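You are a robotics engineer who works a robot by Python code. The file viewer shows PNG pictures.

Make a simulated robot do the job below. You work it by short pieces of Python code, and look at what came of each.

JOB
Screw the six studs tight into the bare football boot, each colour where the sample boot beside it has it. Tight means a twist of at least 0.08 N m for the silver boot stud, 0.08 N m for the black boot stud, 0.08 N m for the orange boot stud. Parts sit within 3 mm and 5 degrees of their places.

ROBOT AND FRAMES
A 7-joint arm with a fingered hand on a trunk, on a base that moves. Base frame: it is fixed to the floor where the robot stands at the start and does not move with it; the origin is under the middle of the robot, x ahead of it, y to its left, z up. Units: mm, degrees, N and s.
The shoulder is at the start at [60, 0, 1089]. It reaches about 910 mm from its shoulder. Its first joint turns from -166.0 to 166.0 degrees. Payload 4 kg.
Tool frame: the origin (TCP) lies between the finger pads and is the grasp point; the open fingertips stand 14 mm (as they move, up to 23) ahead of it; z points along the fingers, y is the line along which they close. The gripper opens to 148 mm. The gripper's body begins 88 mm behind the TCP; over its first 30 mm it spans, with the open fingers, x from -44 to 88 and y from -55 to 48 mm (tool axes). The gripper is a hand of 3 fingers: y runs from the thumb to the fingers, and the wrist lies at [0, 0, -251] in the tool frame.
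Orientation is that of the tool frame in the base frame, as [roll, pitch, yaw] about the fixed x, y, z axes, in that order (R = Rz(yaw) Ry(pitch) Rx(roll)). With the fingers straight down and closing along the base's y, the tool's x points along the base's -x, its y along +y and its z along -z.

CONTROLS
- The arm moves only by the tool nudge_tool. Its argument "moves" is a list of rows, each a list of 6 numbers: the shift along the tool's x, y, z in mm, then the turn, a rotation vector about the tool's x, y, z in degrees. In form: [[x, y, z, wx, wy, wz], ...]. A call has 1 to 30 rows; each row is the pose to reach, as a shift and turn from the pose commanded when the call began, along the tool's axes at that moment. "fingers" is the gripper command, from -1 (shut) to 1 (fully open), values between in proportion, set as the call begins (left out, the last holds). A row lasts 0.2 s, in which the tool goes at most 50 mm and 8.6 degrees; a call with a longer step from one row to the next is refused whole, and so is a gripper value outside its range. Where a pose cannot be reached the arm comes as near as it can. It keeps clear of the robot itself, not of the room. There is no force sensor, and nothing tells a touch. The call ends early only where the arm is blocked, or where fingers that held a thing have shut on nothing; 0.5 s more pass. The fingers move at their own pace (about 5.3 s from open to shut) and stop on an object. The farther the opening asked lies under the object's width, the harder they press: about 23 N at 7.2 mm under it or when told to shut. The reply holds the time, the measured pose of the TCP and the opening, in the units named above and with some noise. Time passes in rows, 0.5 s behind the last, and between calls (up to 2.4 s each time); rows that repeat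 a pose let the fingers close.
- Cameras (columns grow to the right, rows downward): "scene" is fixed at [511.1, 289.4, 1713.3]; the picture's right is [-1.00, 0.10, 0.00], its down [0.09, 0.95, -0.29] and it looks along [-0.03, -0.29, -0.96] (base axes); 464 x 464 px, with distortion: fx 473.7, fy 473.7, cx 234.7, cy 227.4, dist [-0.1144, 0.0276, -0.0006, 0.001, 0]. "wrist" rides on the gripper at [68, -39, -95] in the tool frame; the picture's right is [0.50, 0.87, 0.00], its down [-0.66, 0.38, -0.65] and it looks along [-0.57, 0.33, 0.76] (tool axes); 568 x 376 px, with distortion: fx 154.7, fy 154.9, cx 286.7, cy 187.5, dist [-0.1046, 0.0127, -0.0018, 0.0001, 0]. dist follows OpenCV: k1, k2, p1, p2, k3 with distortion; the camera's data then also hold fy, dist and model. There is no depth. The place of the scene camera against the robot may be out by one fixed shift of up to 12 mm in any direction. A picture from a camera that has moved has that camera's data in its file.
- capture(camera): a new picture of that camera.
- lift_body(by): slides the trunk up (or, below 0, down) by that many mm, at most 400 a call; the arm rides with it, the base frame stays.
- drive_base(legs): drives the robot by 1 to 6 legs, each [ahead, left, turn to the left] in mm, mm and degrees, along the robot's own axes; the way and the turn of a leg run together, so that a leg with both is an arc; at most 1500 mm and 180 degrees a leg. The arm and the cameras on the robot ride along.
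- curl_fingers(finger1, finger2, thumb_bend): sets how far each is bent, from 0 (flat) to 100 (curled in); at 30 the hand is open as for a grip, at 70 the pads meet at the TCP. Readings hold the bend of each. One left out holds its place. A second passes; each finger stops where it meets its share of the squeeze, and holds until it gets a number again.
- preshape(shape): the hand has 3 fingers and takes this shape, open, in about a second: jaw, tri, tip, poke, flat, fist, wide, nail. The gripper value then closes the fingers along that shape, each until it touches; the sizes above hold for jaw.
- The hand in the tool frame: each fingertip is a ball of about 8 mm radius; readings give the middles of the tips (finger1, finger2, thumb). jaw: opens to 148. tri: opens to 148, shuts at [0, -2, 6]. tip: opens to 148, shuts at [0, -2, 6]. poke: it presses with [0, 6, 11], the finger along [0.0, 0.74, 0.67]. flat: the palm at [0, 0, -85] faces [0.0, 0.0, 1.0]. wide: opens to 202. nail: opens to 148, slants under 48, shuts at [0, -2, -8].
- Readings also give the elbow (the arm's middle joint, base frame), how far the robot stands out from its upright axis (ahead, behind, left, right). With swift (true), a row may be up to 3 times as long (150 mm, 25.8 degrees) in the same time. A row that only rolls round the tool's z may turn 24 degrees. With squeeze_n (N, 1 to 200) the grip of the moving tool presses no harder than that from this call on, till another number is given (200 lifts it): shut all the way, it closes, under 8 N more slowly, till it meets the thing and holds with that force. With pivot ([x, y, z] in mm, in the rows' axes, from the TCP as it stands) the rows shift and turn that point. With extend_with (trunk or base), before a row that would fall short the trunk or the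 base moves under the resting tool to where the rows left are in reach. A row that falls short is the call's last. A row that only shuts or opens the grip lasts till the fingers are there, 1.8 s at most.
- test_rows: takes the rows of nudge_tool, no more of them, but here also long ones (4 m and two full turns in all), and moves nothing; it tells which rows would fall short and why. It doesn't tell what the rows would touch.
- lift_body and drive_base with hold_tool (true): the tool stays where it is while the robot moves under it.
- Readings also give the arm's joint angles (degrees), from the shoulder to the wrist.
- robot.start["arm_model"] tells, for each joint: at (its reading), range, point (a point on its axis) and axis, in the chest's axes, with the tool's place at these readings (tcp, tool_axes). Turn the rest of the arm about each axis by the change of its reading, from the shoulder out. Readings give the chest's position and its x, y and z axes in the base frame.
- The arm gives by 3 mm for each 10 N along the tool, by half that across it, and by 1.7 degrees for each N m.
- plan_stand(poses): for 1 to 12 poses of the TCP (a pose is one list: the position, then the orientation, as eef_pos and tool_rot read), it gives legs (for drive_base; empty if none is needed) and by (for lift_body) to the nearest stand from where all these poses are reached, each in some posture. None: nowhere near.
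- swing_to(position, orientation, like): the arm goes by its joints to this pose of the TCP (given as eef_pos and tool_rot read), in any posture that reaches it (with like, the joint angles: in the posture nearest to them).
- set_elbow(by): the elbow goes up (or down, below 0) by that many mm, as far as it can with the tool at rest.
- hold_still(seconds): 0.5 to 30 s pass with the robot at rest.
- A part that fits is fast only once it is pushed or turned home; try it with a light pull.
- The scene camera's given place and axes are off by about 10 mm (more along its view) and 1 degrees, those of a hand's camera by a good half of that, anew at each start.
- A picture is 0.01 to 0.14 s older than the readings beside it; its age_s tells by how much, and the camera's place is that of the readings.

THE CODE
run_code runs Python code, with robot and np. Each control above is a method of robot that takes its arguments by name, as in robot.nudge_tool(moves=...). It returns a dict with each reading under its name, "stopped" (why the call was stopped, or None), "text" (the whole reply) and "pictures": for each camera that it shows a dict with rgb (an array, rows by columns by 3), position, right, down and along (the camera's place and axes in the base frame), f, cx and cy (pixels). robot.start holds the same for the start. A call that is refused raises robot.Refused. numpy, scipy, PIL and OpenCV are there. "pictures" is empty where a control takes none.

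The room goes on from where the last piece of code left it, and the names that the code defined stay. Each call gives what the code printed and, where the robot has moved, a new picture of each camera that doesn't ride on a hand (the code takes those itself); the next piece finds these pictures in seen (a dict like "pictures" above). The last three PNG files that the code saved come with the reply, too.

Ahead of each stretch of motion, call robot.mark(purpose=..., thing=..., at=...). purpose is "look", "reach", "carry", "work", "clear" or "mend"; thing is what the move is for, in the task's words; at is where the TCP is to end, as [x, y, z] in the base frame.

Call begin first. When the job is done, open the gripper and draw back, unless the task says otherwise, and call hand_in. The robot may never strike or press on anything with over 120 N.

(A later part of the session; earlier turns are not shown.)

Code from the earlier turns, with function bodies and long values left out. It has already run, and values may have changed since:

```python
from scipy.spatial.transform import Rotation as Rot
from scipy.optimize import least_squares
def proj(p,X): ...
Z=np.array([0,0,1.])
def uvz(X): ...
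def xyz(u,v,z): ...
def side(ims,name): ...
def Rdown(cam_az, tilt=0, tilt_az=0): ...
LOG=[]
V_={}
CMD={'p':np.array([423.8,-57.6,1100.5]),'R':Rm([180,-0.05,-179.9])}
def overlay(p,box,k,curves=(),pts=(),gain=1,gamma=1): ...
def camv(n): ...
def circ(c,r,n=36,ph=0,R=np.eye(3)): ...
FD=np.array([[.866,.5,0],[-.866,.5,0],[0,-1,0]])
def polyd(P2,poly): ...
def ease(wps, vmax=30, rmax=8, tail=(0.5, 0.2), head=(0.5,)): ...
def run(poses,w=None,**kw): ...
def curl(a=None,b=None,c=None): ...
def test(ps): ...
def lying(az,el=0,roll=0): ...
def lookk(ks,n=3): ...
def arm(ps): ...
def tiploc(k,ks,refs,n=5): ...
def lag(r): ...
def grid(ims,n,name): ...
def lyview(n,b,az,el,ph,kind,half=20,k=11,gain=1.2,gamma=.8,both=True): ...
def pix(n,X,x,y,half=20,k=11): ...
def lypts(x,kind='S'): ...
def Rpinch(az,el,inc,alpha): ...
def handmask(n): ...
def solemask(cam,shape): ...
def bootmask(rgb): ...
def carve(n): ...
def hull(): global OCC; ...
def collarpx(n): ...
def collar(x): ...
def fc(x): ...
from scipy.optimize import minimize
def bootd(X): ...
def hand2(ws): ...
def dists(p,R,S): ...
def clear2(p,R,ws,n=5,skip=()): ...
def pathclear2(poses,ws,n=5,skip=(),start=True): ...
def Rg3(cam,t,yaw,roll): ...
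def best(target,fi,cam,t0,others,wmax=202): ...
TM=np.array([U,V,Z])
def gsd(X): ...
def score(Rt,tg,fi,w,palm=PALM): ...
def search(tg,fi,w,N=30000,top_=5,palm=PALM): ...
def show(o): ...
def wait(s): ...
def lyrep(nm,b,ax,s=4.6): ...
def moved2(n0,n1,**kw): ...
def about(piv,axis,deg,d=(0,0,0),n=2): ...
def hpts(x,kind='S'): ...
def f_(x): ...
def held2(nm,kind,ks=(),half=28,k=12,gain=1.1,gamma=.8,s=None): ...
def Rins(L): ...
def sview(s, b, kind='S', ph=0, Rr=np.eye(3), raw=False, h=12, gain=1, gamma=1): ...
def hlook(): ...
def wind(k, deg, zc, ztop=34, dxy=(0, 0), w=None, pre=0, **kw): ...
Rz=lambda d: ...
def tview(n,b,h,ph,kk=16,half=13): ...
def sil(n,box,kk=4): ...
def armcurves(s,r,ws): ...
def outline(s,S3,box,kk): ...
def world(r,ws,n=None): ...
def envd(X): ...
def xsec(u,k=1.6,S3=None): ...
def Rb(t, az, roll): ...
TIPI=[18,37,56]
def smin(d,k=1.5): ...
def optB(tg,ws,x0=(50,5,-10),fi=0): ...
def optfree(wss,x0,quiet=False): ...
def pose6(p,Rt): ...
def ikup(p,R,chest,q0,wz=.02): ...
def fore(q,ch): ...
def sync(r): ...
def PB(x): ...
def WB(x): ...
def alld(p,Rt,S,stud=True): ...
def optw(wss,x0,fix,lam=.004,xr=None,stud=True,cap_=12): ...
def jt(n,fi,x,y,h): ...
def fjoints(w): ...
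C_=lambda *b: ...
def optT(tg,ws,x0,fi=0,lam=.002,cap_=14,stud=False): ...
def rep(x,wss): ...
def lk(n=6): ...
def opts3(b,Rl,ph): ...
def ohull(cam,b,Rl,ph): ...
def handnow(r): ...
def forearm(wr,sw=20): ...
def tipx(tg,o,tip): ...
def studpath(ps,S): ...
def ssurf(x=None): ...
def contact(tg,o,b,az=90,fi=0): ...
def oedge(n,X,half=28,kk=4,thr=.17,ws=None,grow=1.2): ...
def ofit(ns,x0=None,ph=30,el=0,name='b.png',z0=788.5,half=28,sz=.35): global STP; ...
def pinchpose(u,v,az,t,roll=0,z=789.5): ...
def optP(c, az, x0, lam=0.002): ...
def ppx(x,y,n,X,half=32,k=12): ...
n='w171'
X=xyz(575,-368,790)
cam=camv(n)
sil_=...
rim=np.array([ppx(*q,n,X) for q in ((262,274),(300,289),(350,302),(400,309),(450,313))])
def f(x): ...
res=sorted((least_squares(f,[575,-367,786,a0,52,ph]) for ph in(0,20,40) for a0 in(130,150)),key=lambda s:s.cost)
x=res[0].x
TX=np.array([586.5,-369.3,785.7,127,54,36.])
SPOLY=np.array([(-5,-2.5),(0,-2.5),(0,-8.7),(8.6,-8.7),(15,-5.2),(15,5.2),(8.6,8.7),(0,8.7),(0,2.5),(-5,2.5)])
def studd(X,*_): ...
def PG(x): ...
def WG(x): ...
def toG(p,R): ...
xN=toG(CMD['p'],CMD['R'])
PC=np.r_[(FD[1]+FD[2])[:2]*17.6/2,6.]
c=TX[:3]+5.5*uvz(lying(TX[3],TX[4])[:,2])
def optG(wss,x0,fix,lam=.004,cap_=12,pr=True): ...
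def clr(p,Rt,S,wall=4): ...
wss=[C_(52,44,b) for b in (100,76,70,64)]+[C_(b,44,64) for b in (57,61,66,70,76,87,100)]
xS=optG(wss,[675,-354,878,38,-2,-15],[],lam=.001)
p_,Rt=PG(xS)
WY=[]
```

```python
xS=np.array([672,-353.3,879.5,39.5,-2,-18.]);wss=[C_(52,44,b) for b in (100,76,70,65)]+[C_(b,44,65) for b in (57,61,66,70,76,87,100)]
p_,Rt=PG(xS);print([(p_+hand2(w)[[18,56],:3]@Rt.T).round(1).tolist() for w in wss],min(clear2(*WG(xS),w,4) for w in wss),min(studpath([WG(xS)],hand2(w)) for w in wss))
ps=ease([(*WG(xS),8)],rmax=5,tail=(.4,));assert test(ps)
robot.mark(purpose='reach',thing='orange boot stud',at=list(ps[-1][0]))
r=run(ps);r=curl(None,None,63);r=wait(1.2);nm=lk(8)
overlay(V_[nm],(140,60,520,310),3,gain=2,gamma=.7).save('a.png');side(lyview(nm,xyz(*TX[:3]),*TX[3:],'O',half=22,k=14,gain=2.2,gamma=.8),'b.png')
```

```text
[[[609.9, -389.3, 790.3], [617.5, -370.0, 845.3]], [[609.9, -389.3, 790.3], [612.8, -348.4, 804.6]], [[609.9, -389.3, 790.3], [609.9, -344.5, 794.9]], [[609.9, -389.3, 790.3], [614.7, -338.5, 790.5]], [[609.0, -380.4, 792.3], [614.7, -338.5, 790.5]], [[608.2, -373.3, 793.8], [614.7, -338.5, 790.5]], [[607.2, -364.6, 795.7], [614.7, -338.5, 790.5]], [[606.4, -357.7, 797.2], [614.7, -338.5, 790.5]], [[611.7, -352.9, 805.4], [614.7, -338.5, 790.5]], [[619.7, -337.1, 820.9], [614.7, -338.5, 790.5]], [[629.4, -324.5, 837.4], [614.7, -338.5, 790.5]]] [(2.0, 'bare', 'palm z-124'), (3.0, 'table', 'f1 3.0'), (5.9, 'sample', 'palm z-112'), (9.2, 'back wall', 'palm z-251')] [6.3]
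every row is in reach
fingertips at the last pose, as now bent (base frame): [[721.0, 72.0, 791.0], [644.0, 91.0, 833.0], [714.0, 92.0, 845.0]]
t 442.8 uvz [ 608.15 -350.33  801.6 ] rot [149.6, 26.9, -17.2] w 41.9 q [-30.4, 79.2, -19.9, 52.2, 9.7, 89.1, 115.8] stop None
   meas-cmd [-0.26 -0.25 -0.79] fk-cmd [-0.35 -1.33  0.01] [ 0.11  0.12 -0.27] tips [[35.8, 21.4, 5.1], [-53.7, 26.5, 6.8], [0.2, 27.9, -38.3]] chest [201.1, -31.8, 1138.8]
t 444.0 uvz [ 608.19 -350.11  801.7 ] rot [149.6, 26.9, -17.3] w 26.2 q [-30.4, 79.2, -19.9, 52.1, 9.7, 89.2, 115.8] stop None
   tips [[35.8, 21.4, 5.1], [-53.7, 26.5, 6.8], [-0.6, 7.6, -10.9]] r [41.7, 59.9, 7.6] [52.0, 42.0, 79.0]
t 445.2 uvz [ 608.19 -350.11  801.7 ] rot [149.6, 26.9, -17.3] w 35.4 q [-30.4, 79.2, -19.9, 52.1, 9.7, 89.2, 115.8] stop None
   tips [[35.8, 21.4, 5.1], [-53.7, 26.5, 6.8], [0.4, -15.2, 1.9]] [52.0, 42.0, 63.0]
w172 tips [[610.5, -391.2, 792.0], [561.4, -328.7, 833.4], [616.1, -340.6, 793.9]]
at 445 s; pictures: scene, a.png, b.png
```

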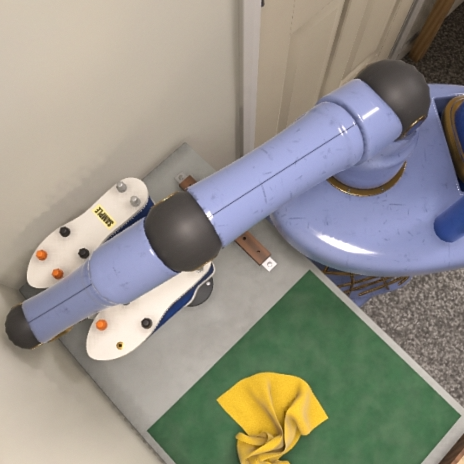

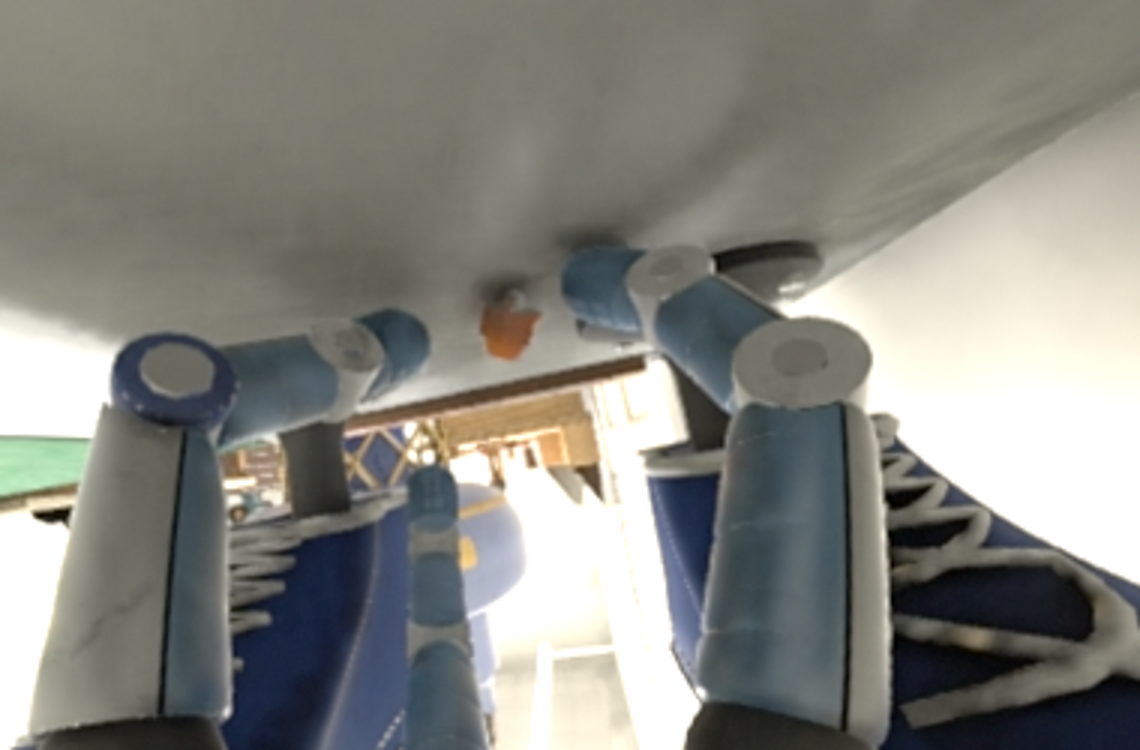

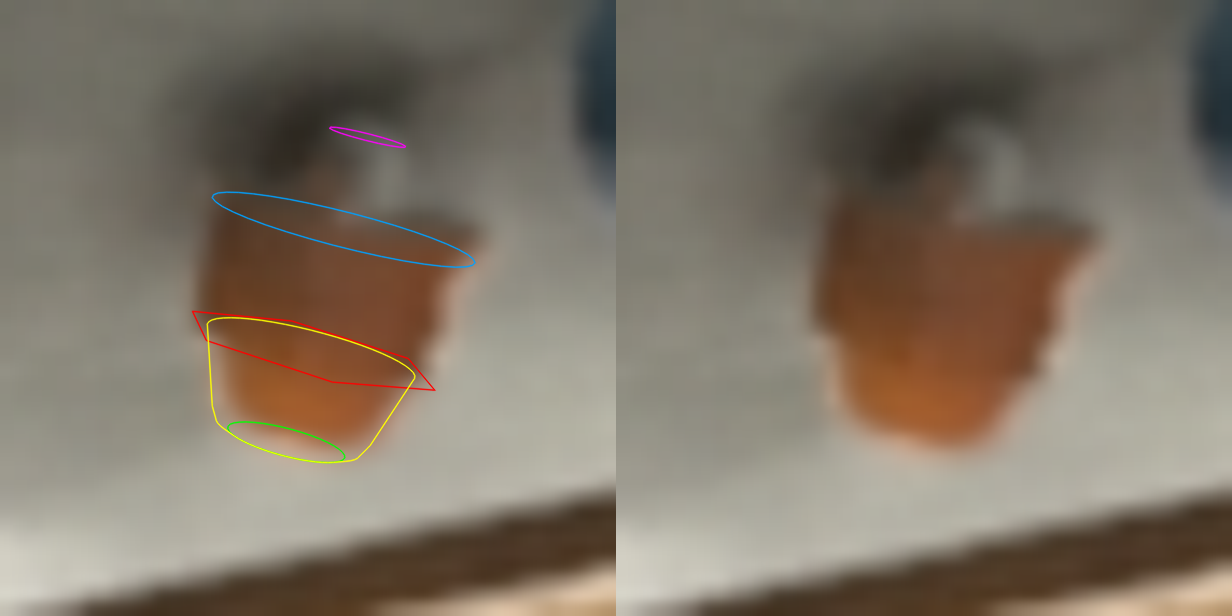

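```python
TX[0]=587.5
r=curl(100,None,None);r=wait(1.6);nm=lk(6)
overlay(V_[nm],(140,60,520,310),3,gain=2,gamma=.7).save('a.png');side(lyview(nm,xyz(*TX[:3]),*TX[3:],'O',half=22,k=14,gain=2.2,gamma=.8),'b.png')
wp=[[655,-352,871,45.5,-5,3],[632,-351.8,869,48,-4,4],[615,-352.4,878,41.5,-2.4,0],[600,-352.5,892,28,2,0],[589,-352.5,904,12,4.5,0],[581,-352.5,912,0,7,0]]
ps=ease([(*WG(np.array(x,float)),12) for x in wp],rmax=5)
for ws in (C_(95,42,66),C_(100,42,62)):print(len(ps),pathclear2(ps,ws),studpath(ps,hand2(ws)))
arm(ps)
```

```text
t 446.5 uvz [ 606.77 -352.56  803.6 ] rot [149.5, 26.9, -17.3] w 15.0 q [-30.4, 79.1, -20.0, 52.1, 9.6, 89.3, 115.8] stop None
   tips [[9.9, 5.7, -2.0], [-53.7, 26.5, 6.8], [-1.0, -21.0, 6.2]] r [11.4, 59.9, 21.0] [71.0, 42.0, 63.0]
t 448.1 uvz [ 607.71 -350.24  802.5 ] rot [149.8, 27.0, -17.2] w 23.8 q [-30.3, 79.1, -19.8, 52.3, 9.8, 89.1, 115.7] stop None
   tips [[-16.2, -8.6, -29.7], [-53.7, 26.5, 6.8], [0.0, -20.1, 2.6]] [92.0, 42.0, 37.0]
w173 tips [[623.6, -333.9, 829.0], [561.0, -328.6, 833.6], [617.9, -336.8, 791.6]]
19 [(1.8, 'bare', 'palm z-112', 1), (2.9, 'sample', 'palm z-112', 2), (4.1, 'table', 'th 3.0', 0), (9.6, 'back wall', 'palm z-251', 0), (11.5, 'studs', 'palm z-165', 11)] [20.5, 18.4, 17.4, 17.8, 19.0, 17.4, 10.8, 9.7, 12.9, 16.6, 20.0, 18.0, 13.7, 9.2, 5.2, 2.4, 1.6, 2.0, 2.3]
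19 [(0.6, 'table', 'th 3.0', 0), (1.8, 'bare', 'palm z-112', 1), (2.9, 'sample', 'palm z-112', 2), (7.6, 'bare stand', 'th 2.8', 7), (9.6, 'back wall', 'palm z-251', 0)] [26.9, 24.8, 23.9, 24.1, 25.4, 20.0, 12.9, 11.5, 14.2, 18.3, 22.2, 20.6, 16.3, 12.3, 9.0, 6.7, 6.3, 6.9, 7.3]
4 [-28.  80. -15.  52.   6.  93.  97.] 0.0 elbow [ 515. -257. 1160.] wrist [ 763. -364.  977.]
9 [-31.  67. -17.  78.   6.  72.  97.] 0.0 elbow [ 505. -238. 1236.] wrist [ 701. -355. 1004.]
14 [-32.  53. -17. 102.   8.  38.  95.] 0.0 elbow [ 471. -230. 1315.] wrist [ 624. -341. 1050.]
18 [-30.  47. -14. 112.  10.  20.  92.] 0.0 elbow [ 450. -237. 1343.] wrist [ 581. -334. 1062.]
at 448 s; pictures: scene, a.png, b.png
```

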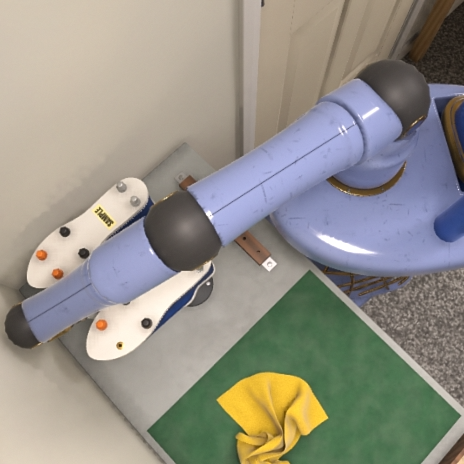

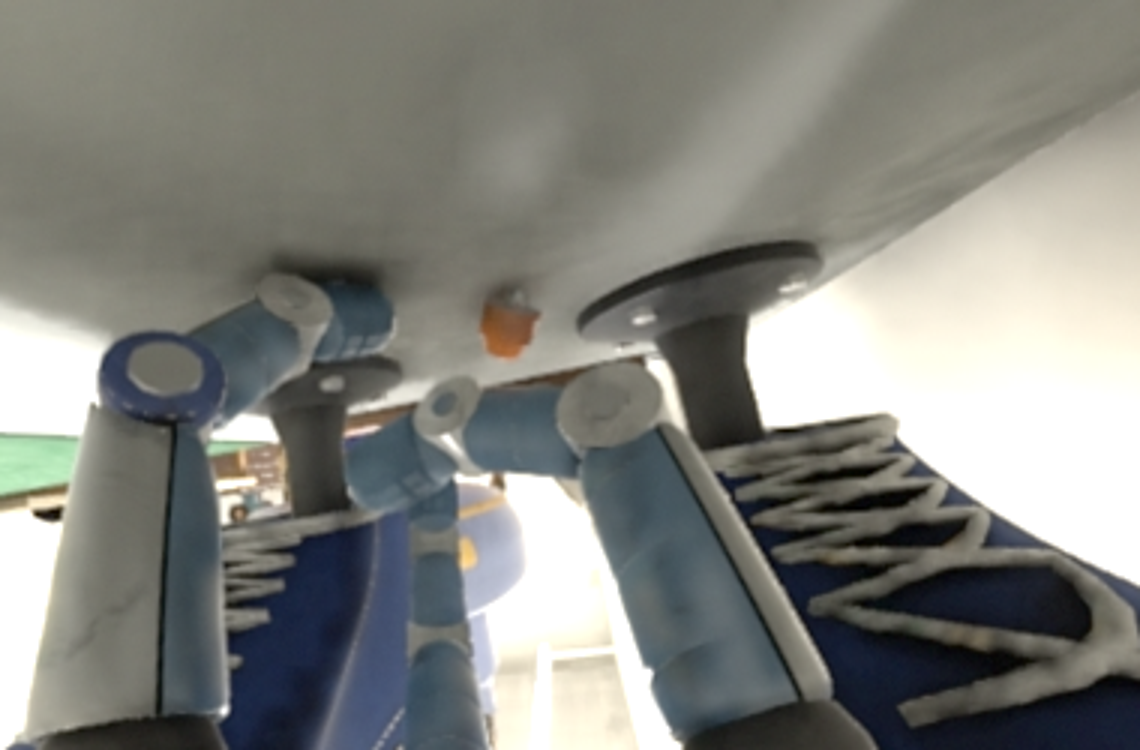

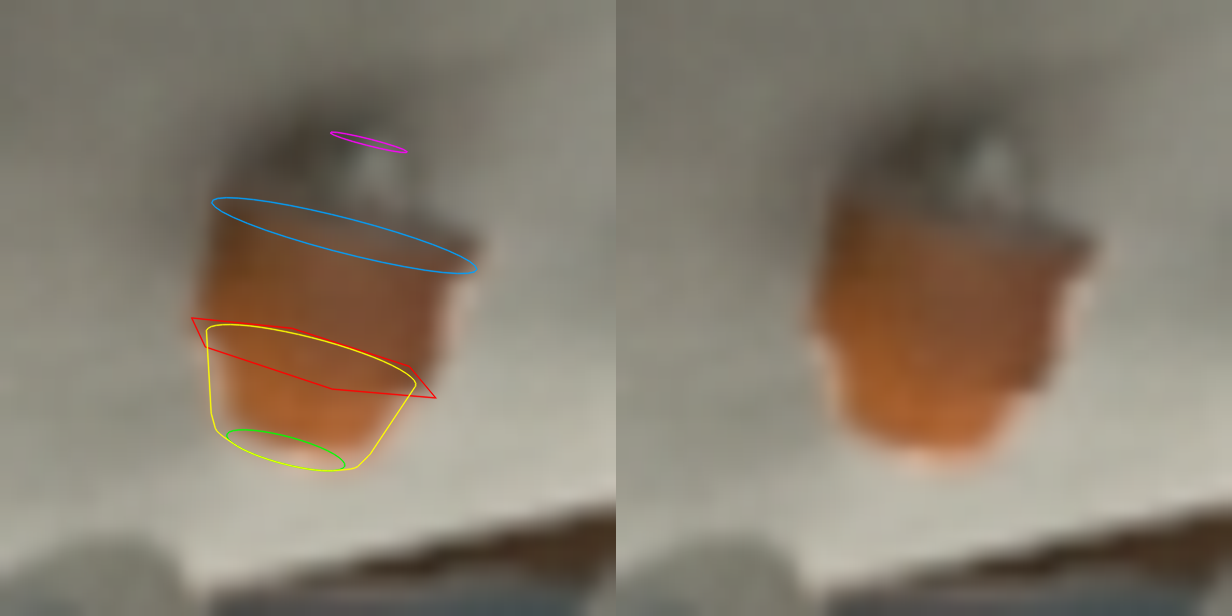

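```python
wp=[[668,-352.5,875,43,-5,0],[655,-351.3,869.5,47,-6,8]]
ps=ease([(*WG(np.array(x,float)),12) for x in wp],rmax=6,tail=(.5,));print(len(ps),pathclear2(ps,C_(95,42,62)));assert test(ps)
robot.mark(purpose='reach',thing='orange boot stud',at=list(xyz(582,-366,819)))
r=run(ps);r=curl(None,50,62);nm=lk(4)
overlay(V_[nm],(140,60,520,310),3,gain=2,gamma=.7).save('a.png');side(lyview(nm,xyz(*TX[:3]),*TX[3:],'O',half=22,k=14,gain=2.2,gamma=.8),'b.png')
```

```text
6 [(0.7, 'table', 'th 3.0', 0), (2.0, 'bare', 'palm z-112', 1), (2.6, 'sample', 'palm z-112', 3), (7.3, 'back wall', 'palm z-251', 3), (16.6, 'bare stand', 'th 3.0', 5)]
every row is in reach
fingertips at the last pose, as now bent (base frame): [[674.0, 110.0, 831.0], [636.0, 59.0, 840.0], [660.0, 109.0, 796.0]]
t 449.8 uvz [ 582.5  -343.43  799.7 ] rot [164.6, 45.5, 9.7] w 31.4 q [-26.9, 82.4, -14.0, 48.5, 5.1, 96.6, 91.2] stop None
   meas-cmd [ 0.49 -1.45 -2.09] fk-cmd [ 1.74 -1.41 -0.92] [-0.07  0.03 -0.14] tips [[-18.3, -10.3, -44.5], [-53.7, 26.5, 6.8], [-0.8, -12.5, -2.8]] chest [201.1, -31.7, 1138.8]
t 450.7 uvz [ 582.34 -343.3   799.8 ] rot [164.4, 45.5, 9.6] w 30.0 q [-26.9, 82.4, -14.0, 48.5, 5.1, 96.6, 91.2] stop None
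   tips [[-18.3, -10.3, -44.5], [-40.6, 22.4, 5.9], [0.0, -12.9, -4.4]] r [21.0, 46.4, 12.9] [100.0, 50.0, 63.0]
w174 tips [[607.3, -331.6, 841.6], [547.1, -350.0, 829.5], [590.1, -331.6, 801.0]]
at 451 s; pictures: scene, a.png, b.png
```

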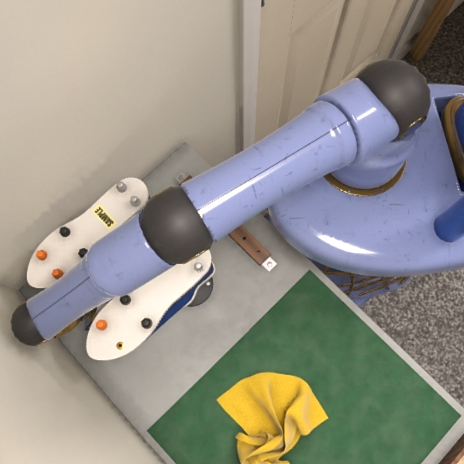

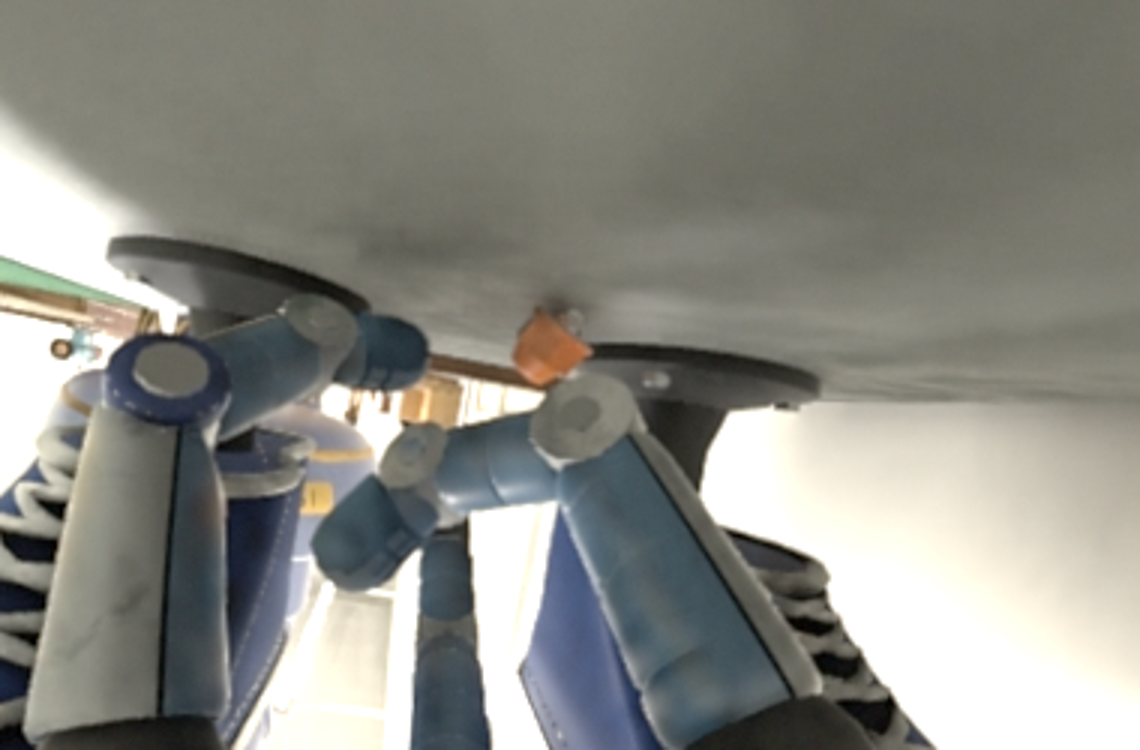

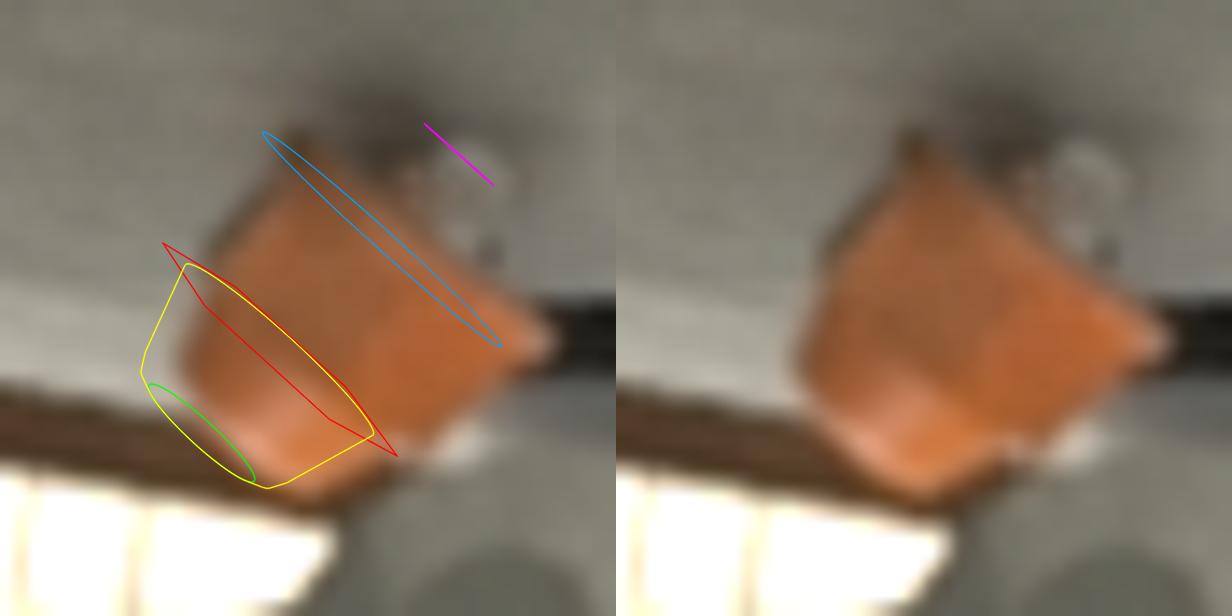

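```python
def tfit(ns,x0=None,name='b.png',show_=None,el=(52,2),half=26,phs=(0,15,30,45),sp=.5):
    global TX
    x0=np.array(TX if x0 is None else x0,float);E={n:oedge(n,xyz(*x0[:3])+6*lying(x0[3],x0[4])[:,2],half) for n in ns};cams={n:camv(n) for n in ns}
    def f(x):
        b=xyz(*x[:3]);Rl=lying(x[3],x[4]);o=x[7:].reshape(-1,3)
        return np.r_[np.concatenate([(polyd(E[n],ohull(cams[n],b+o[i],Rl,x[5]))-x[6])/.5*min(1,(30/len(E[n]))**.5) for i,n in enumerate(ns)]),(x[2]-780.7-8.7*np.cos(np.radians(x[4])))/.5,(x[4]-el[0])/el[1],(x[6]-.5)/.15,o.ravel()/sp]
    res=sorted((least_squares(f,np.r_[x0[:5],ph,.5,np.zeros(3*len(ns))],loss='soft_l1',max_nfev=25) for ph in phs),key=lambda s:s.cost)
    for s_ in res:print(s_.x[:7].round(1),round(s_.cost,1))
    x=res[0].x;TX=x[:6].copy();print('view offsets',uvz(x[7:].reshape(-1,3)).round(1).tolist());ims=[]
    for i,n in enumerate(ns):
        if show_ is None or n in show_:ims+=lyview(n,xyz(*x[:3])+x[7+3*i:10+3*i],*x[3:6],'O',half=20,k=11,gain=2,gamma=.8)
    grid(ims,2,name);return x
tfit(['w171','w172','w174']);
```

```text
[ 590.4 -369.2  786.9  135.9   53.2    3.6   -0.7] 103.8
[ 590.5 -369.2  786.9  136.    53.1    5.1   -0.8] 103.8
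[ 589.8 -369.2  786.7  135.6   53.6   -0.6   -0.7] 103.8
[ 589.8 -369.2  786.7  135.6   53.6   59.4   -0.7] 103.8
view offsets [[-0.7, 0.2, 0.3], [-0.2, -0.1, -0.2], [3.2, -0.4, 0.5]]
at 451 s; pictures: b.png
```

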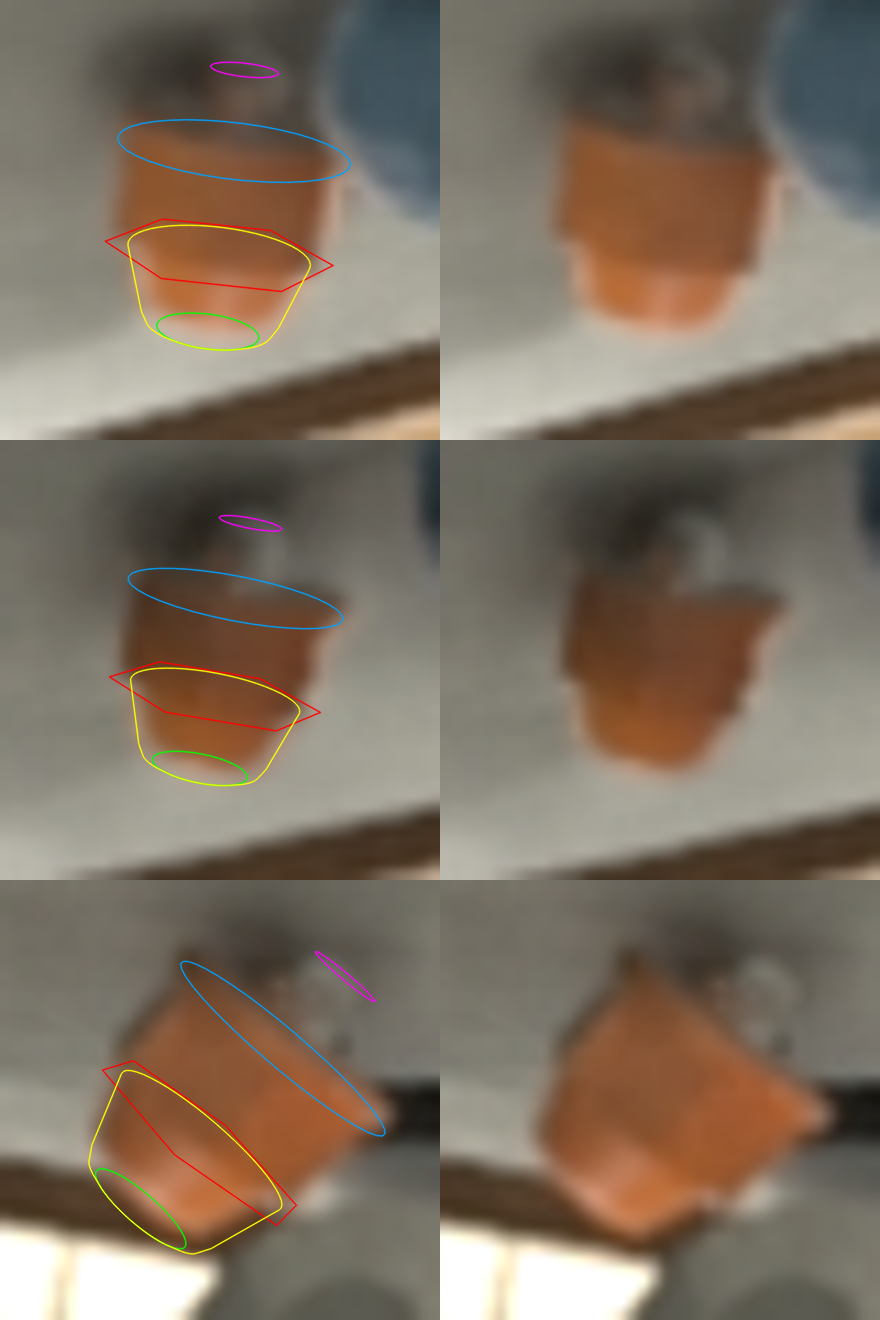

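```python
TX=np.array([591.5,-369.8,786.3,128,54,36.])
wp=[[632,-351.3,869,48,-4,5],[615,-352,879,41.5,-2.4,0],[600,-352.2,894,28,1.5,0],[590,-352.3,910,12,4,0],[584,-352.3,921,-3,9,0]]
ps=ease([(*WG(np.array(x,float)),12) for x in wp],rmax=5)
for ws in (C_(100,50,68),C_(100,50,61)):pc=pathclear2(ps,ws);sp=studpath(ps,hand2(ws));print(len(ps),pc,sp);assert pc[0][0]>2 and min(sp)>4
assert test(ps)
robot.mark(purpose='reach',thing='orange boot stud',at=list(ps[-1][0]))
r=run(ps);nm=lk(8)
overlay(V_[nm],(100,40,480,290),3,gain=1.6,gamma=.7).save('a.png');side(lyview(nm,xyz(*TX[:3]),*TX[3:],'O',half=22,k=14,gain=1.6,gamma=.8),'b.png')
```

```text
15 [(0.3, 'bare', 'palm z-112', 9), (3.6, 'sample', 'palm z-112', 3), (8.6, 'table', 'th 3.0', 1), (11.6, 'studs', 'palm z-165', 6), (14.5, 'bare stand', 'th 2.5', 2)] [17.9, 11.0, 9.0, 12.6, 17.2, 21.5, 22.2, 18.4, 14.0, 10.2, 7.4, 6.2, 6.1, 7.4, 8.2]
Traceback (most recent call last):
  File "code258", line 4, in <module>
    for ws in (C_(100,50,68),C_(100,50,61)):pc=pathclear2(ps,ws);sp=studpath(ps,hand2(ws));print(len(ps),pc,sp);assert pc[0][0]>2 and min(sp)>4
                                                                                                                       ^^^^^^^^^^^^^^^^^^^^^^^^
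AssertionError
at 451 s; pictures: none, as the robot has not moved
```

```python
wp=[[632,-351.5,869,48,-4,5],[613,-352.3,879,41.5,-2.4,0],[595,-352.7,894,28,0,0],[585,-352.7,910,12,3,0],[582,-352.8,922,-3,9,0]]
ps=ease([(*WG(np.array(x,float)),12) for x in wp],rmax=5)
for ws in (C_(100,50,68),C_(100,50,61)):pc=pathclear2(ps,ws);sp=studpath(ps,hand2(ws));print(len(ps),pc,sp);assert pc[0][0]>2 and min(sp)>4
assert test(ps)
robot.mark(purpose='reach',thing='orange boot stud',at=list(ps[-1][0]))
r=run(ps);nm=lk(8)
overlay(V_[nm],(100,40,480,290),3,gain=1.6,gamma=.7).save('a.png');side(lyview(nm,xyz(*TX[:3]),*TX[3:],'O',half=22,k=14,gain=1.6,gamma=.8),'b.png')
```

```text
15 [(-2.1, 'bare', 'th 1.0', 7), (3.4, 'sample', 'palm z-112', 3), (8.6, 'table', 'th 3.0', 1), (13.5, 'studs', 'palm z-165', 5), (14.5, 'bare stand', 'th 2.3', 3)] [17.9, 11.0, 8.9, 12.7, 17.4, 21.6, 25.7, 23.0, 18.5, 14.2, 10.1, 8.1, 7.0, 7.9, 8.5]
Traceback (most recent call last):
  File "code259", line 3, in <module>
    for ws in (C_(100,50,68),C_(100,50,61)):pc=pathclear2(ps,ws);sp=studpath(ps,hand2(ws));print(len(ps),pc,sp);assert pc[0][0]>2 and min(sp)>4
                                                                                                                       ^^^^^^^^^^^^^^^^^^^^^^^^
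AssertionError
at 451 s; pictures: none, as the robot has not moved
```

```python
c3_=lambda x,y:(((x+.5)/3+140)*2-.5,((y+.5)/3+60)*2-.5)
K=jt('w174',2,*c3_(170,372),11);M=jt('w174',2,*c3_(312,316),9.5);print(K,M,jt('w174',0,*c3_(580,412),11),jt('w174',0,*c3_(412,455),9.5))
fj1=fjoints
def fjoints(w): return w if isinstance(w,np.ndarray) else fj1(w)
TH=np.array([(37,-88),K,M,(13,-4.4)]);ws=[('c',100),('c',50),TH]
WY=[optG([ws],[uu,-353,zz,t,tv,0],[3],lam=.006) for uu,zz,t,tv in ((632,868,48,-4),(615,877,42,-2),(607,884,35,0),(600,891,28,1),(595,898,20,2),(590,905,12,4),(586,913,4,6),(583,922,-3,9))]
```

```text
[ 51.6 -43.7] [ 35.6 -15.6] [ 30.5 -41.6] [ -1.9 -35.3]
[ 647.1 -351.1  861.5   48.    -5.8   14.9] 5.4 [(9.2, 'table', 'th 3.0'), (9.4, 'sample', 'palm z-112'), (9.8, 'bare', 'palm z-104')] stud 11.5
[ 612.2 -353.   871.4   42.    -2.2   -1.1] 4.0 [(5.5, 'sample', 'palm z-112'), (5.8, 'bare', 'palm z-104'), (7.7, 'bare stand', 'th 2.0')] stud 8.4
[ 604.3 -353.1  876.7   35.    -0.5   -1. ] 3.8 [(5.1, 'sample', 'palm z-112'), (5.8, 'bare', 'palm z-104'), (7.4, 'table', 'th 3.0')] stud 11.8
[ 600.1 -353.1  883.7   28.     2.2   -0.1] 3.4 [(4.8, 'bare', 'palm z-112'), (4.9, 'sample', 'palm z-104'), (8.6, 'table', 'th 3.0')] stud 17.1
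[ 590.1 -352.8  891.9   20.     5.8   -0.8] 2.9 [(4.4, 'sample', 'palm z-104'), (4.6, 'bare', 'palm z-112'), (11.9, 'table', 'th 3.0')] stud 12.8
[ 586.  -352.9  899.3   12.     5.9   -0.6] 3.2 [(4.6, 'sample', 'palm z-96'), (4.9, 'bare', 'palm z-112'), (16.5, 'table', 'th 3.0')] stud 7.4
[ 578.9 -353.4  909.7    4.     6.9   -1.1] 2.8 [(4.2, 'bare', 'palm z-112'), (4.4, 'sample', 'f1 0.0'), (19.2, 'table', 'f2 3.0')] stud 10.5
[ 578.4 -353.3  923.3   -3.     8.5   -2.1] 2.8 [(4.3, 'sample', 'f1 0.2'), (4.4, 'bare', 'palm z-112'), (27.5, 'table', 'f2 3.0')] stud 19.2
at 451 s; pictures: none, as the robot has not moved
```

```python
wp=[[632,-351.6,867,47,-4,5],[612,-352.5,874,41,-2.2,-1],[600,-352.6,885,28,2.2,0],[589,-352.5,896,16,5.8,-.5],[580,-352.8,910,4,7,-1],[580,-352.8,920,-3,9,-1]]
ps=ease([(*WG(np.array(x,float)),12) for x in wp],rmax=5)
for w_ in (ws,C_(100,50,62)):pc=pathclear2(ps,w_);sp=studpath(ps,hand2(w_));print(len(ps),pc,sp);assert pc[0][0]>(2.5 if w_ is ws else -1) and min(sp)>4
assert test(ps)
robot.mark(purpose='reach',thing='orange boot stud',at=list(ps[-1][0]))
r=run(ps);nm=lk(8)
overlay(V_[nm],(100,40,480,290),3,gain=1.6,gamma=.7).save('a.png');side(lyview(nm,xyz(*TX[:3]),*TX[3:],'O',half=22,k=14,gain=1.6,gamma=.8),'b.png')
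```

```text
15 [(2.9, 'bare', 'palm z-112', 11), (3.9, 'sample', 'palm z-112', 2), (9.4, 'bare stand', 'th 2.0', 3), (9.9, 'table', 'th 3.0', 6), (10.7, 'studs', 'palm z-180', 6)] [17.5, 9.4, 6.3, 8.5, 12.0, 15.1, 17.8, 15.3, 11.7, 8.8, 8.5, 10.1, 12.4, 14.9, 16.1]
15 [(-1.6, 'table', 'th 3.0', 6), (2.9, 'bare', 'palm z-112', 11), (3.9, 'sample', 'palm z-112', 2), (5.7, 'bare stand', 'th 2.5', 3), (10.7, 'studs', 'palm z-180', 6)] [17.5, 9.4, 6.3, 8.5, 12.0, 15.1, 17.8, 20.2, 15.8, 11.1, 6.8, 4.9, 6.1, 8.7, 10.0]
Traceback (most recent call last):
  File "code261", line 3, in <module>
    for w_ in (ws,C_(100,50,62)):pc=pathclear2(ps,w_);sp=studpath(ps,hand2(w_));print(len(ps),pc,sp);assert pc[0][0]>(2.5 if w_ is ws else -1) and min(sp)>4
                                                                                                            ^^^^^^^^^^^^^^^^^^^^^^^^^^^^^^^^^^^^^^^^^^^^^^^^
AssertionError
at 451 s; pictures: none, as the robot has not moved
```

```python
assert test(ps)
robot.mark(purpose='reach',thing='orange boot stud',at=list(ps[-1][0]))
r=run(ps);nm=lk(8)
overlay(V_[nm],(100,40,480,290),3,gain=1.6,gamma=.7).save('a.png');side(lyview(nm,xyz(*TX[:3]),*TX[3:],'O',half=22,k=14,gain=1.6,gamma=.8),'b.png')
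```

```text
every row is in reach
fingertips at the last pose, as now bent (base frame): [[663.0, 86.0, 862.0], [652.0, 45.0, 813.0], [686.0, 87.0, 824.0]]
t 454.1 uvz [ 584.39 -368.77  820.7 ] rot [173.8, -6.9, 7.4] w 29.2 q [-30.7, 45.3, -15.2, 114.2, 11.2, 16.6, 92.7] stop None
   meas-cmd [-0.83 -0.33 -0.67] fk-cmd [-0.86 -0.35 -0.64] [ 0.23  0.39 -0.26] tips [[-18.1, -10.9, -45.9], [-38.8, 21.8, 5.3], [0.1, -12.9, -4.2]] chest [201.0, -32.0, 1138.8]
w175 tips [[572.5, -343.1, 862.6], [540.2, -368.1, 813.2], [591.0, -357.1, 823.4]]
at 454 s; pictures: scene, a.png, b.png
```

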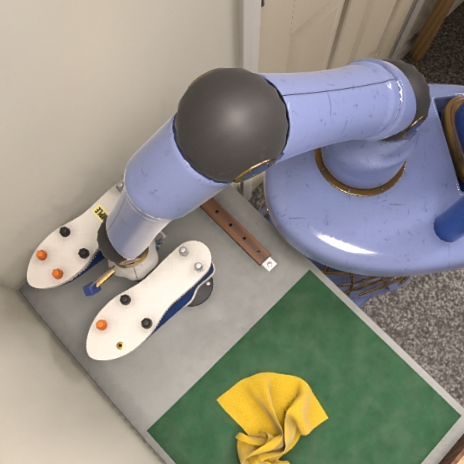

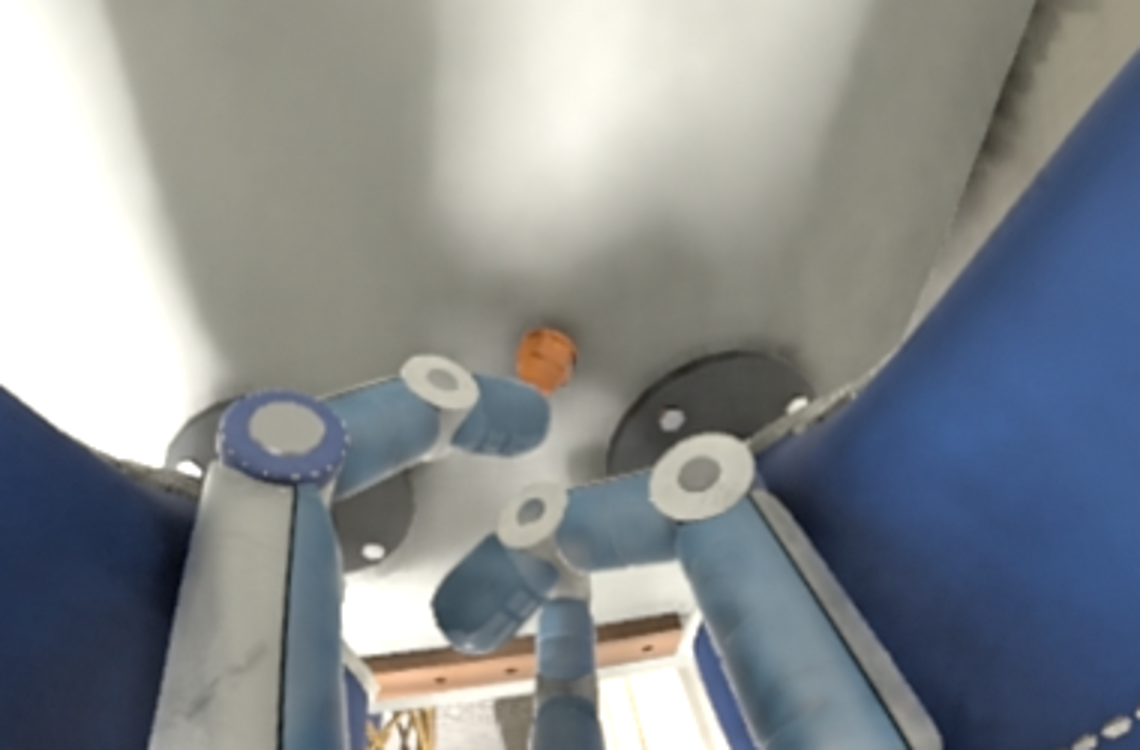

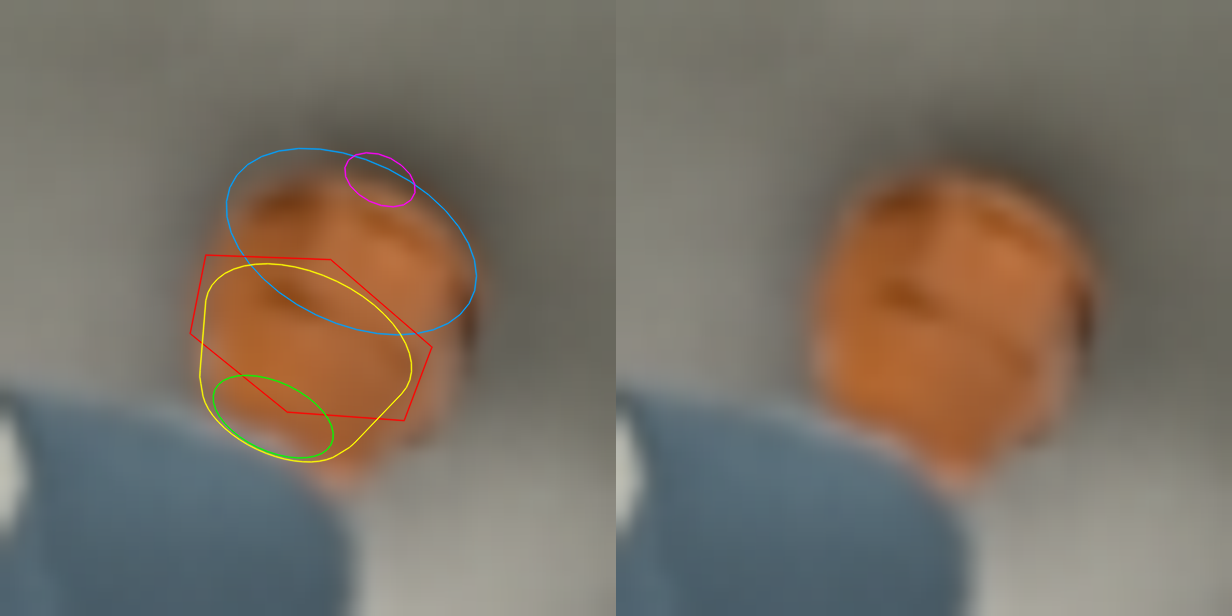

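```python
r=curl(None,58,57);nm,p,a,R=lookk(['sRL','sFL','bFR','r2','r3','r4'],10) if not LOG[-1].setdefault('cmd',(CMD['p'].copy(),CMD['R'].copy())) is None else 0
overlay(V_[nm],(100,40,480,290),3,gain=1.6,gamma=.7).save('a.png');TX[0]=589;side(lyview(nm,xyz(*TX[:3]),*TX[3:],'O',half=18,k=18,gain=1.8,gamma=1),'b.png')
```

```text
t 455.4 uvz [ 583.05 -373.19  820.1 ] rot [173.6, -7.0, 7.4] w 30.5 q [-30.7, 45.4, -15.4, 114.2, 11.1, 16.3, 92.8] stop None
   tips [[-18.1, -10.9, -45.9], [-28.2, 15.1, 7.1], [-0.5, -21.9, -5.0]] r [21.1, 32.0, 21.9] [100.0, 57.0, 57.0]
w176 pnp {'r2': 0.82, 'r3': 0.2, 'r4': 0.13, 'sRL': 0.13, 'sFL': 5.23, 'bFR': 0.42} pose-cmd [-1.31 -2.62 -2.43]
at 455 s; pictures: scene, a.png, b.png
```

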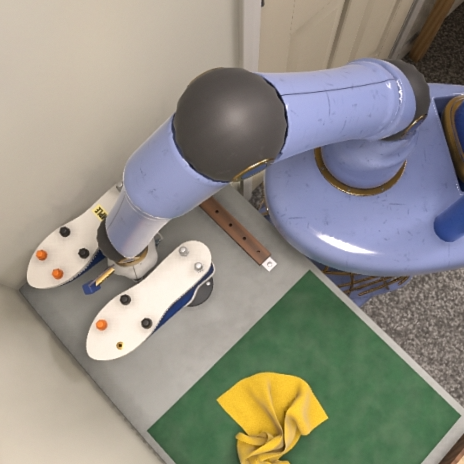

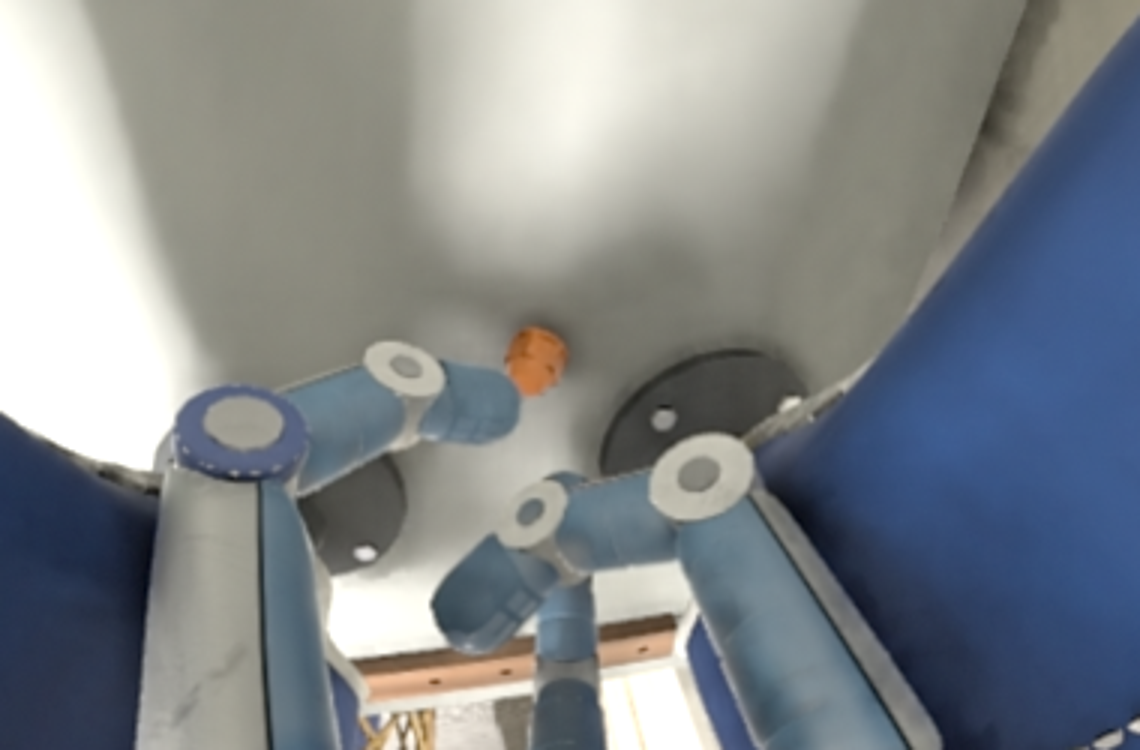

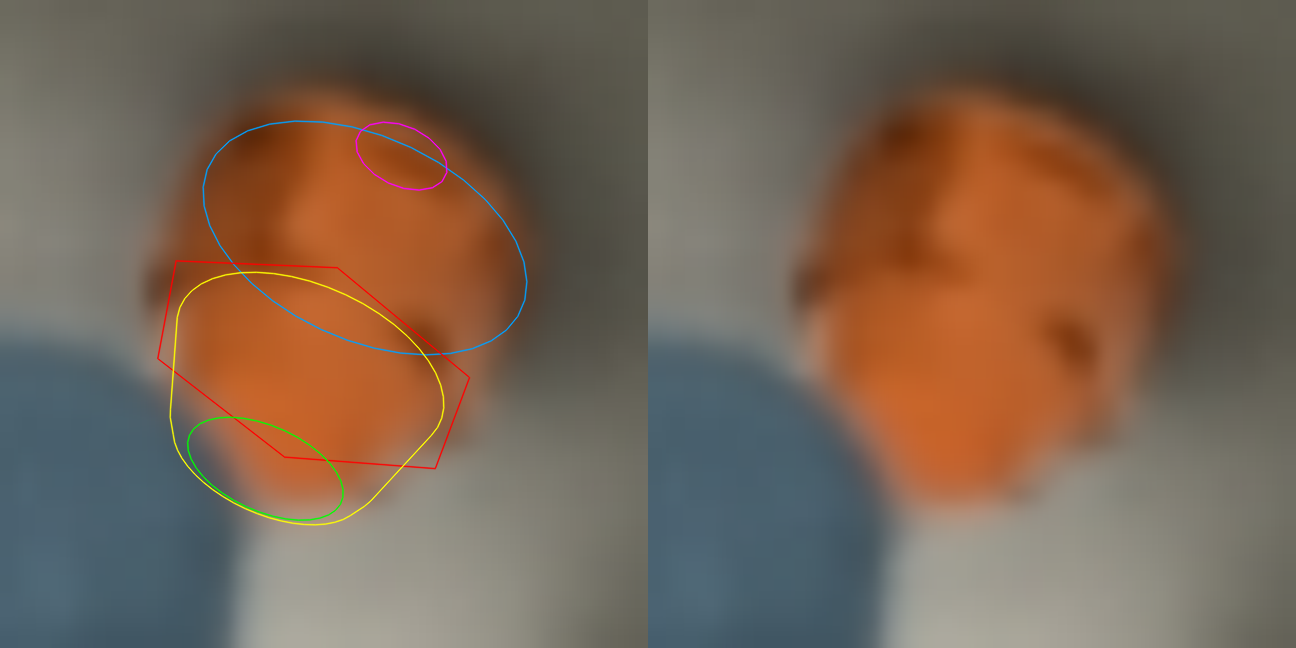

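```python
robot.mark(purpose='mend',thing='orange boot stud',at=list(CMD['p']))
r=curl(None,None,65);nm=lk(6)
overlay(V_[nm],(100,40,480,290),3,gain=1.6,gamma=.7).save('a.png')
```

```text
t 456.3 uvz [ 583.05 -372.55  820.1 ] rot [173.9, -6.8, 7.2] w 26.7 q [-30.4, 45.4, -15.2, 114.1, 11.2, 16.4, 92.7] stop None
   tips [[-18.9, -10.3, -44.2], [-28.2, 15.1, 7.1], [0.2, -19.4, -6.9]] r [21.5, 32.0, 19.4] [99.0, 57.0, 58.0]
w177 tips [[571.1, -346.3, 860.1], [552.3, -370.9, 811.1], [593.9, -354.2, 824.6]]
at 456 s; pictures: scene, a.png
```

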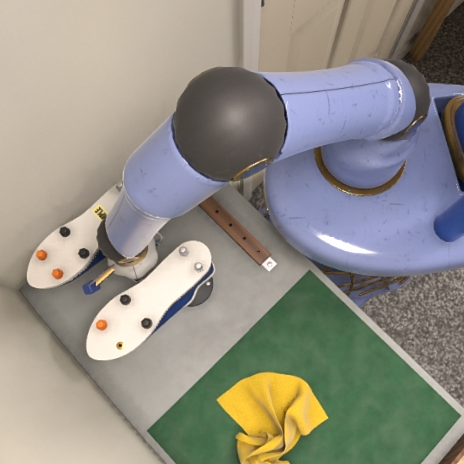

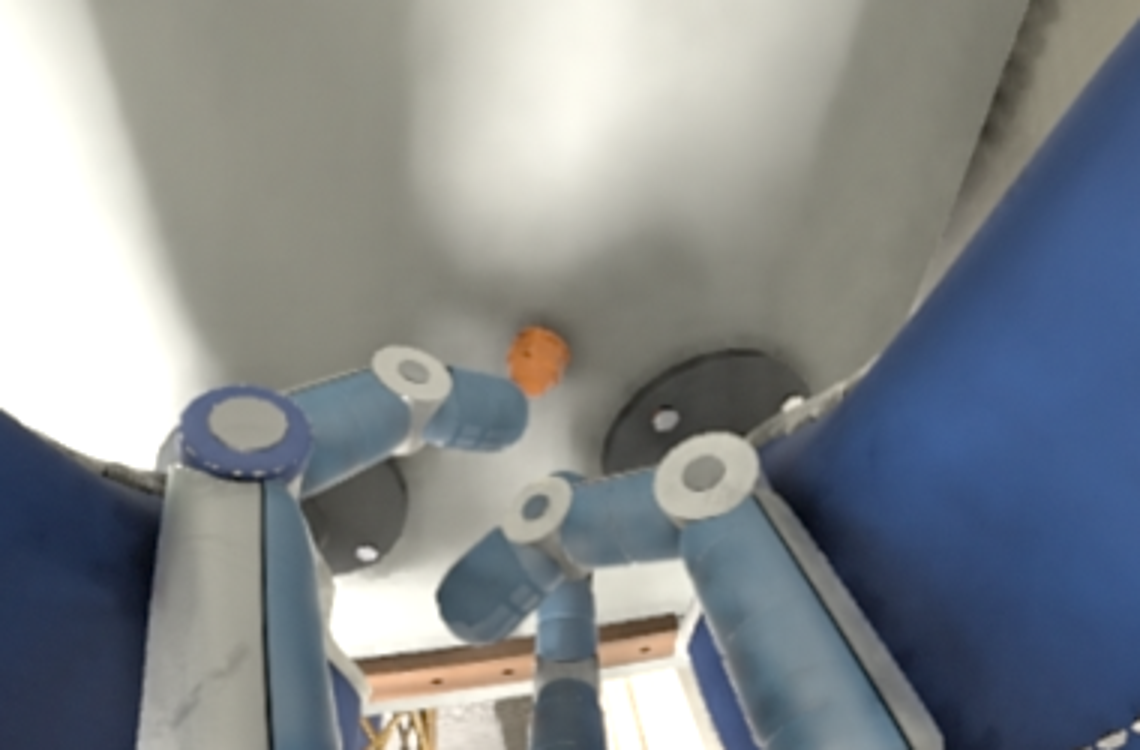

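```python
xa=np.array([580,-352.8,920,-3,11,-4.]);print(clear2(*WG(xa),C_(100,57,58),3),clear2(CMD['p'],CMD['R'],C_(100,57,58),3))
robot.mark(purpose='mend',thing='orange boot stud',at=list(WG(xa)[0]))
r=run([WG(xa)],squeeze_n=200);r=curl(None,None,65);nm=lk(6)
overlay(V_[nm],(100,40,480,290),3,gain=1.6,gamma=.7).save('a.png')
```

```text
[(3.5, 'bare', 'palm z-112'), (3.7, 'sample', 'f1 0.2'), (24.6, 'table', 'th 3.0')] [(3.0, 'bare', 'th 0.8'), (4.4, 'sample', 'f1 0.0'), (24.6, 'table', 'th 3.0')]
t 457.1 uvz [ 583.96 -373.02  821.4 ] rot [172.5, -8.5, 4.9] w 31.3 q [-33.5, 45.6, -17.8, 114.9, 12.0, 15.1, 95.8] stop None
   meas-cmd [-1.25 -1.14 -0.57] fk-cmd [-1.   -0.14 -1.57] [ 0.16 -0.02 -0.01] tips [[-18.1, -10.5, -47.6], [-28.2, 15.1, 7.1], [-0.2, -20.3, -5.6]] chest [200.4, -31.9, 1137.6]
t 458.0 uvz [ 585.33 -372.57  821.6 ] rot [172.5, -8.4, 4.9] w 33.4 q [-33.6, 45.7, -17.8, 114.8, 12.1, 15.2, 95.8] stop None
   tips [[-18.6, -9.3, -46.9], [-28.2, 15.1, 7.1], [-0.1, -12.5, -0.9]] r [20.8, 32.0, 12.5] [100.0, 57.0, 64.0]
w178 tips [[572.3, -344.8, 862.9], [553.5, -369.6, 811.6], [591.8, -360.9, 820.1]]
at 458 s; pictures: scene, a.png
```

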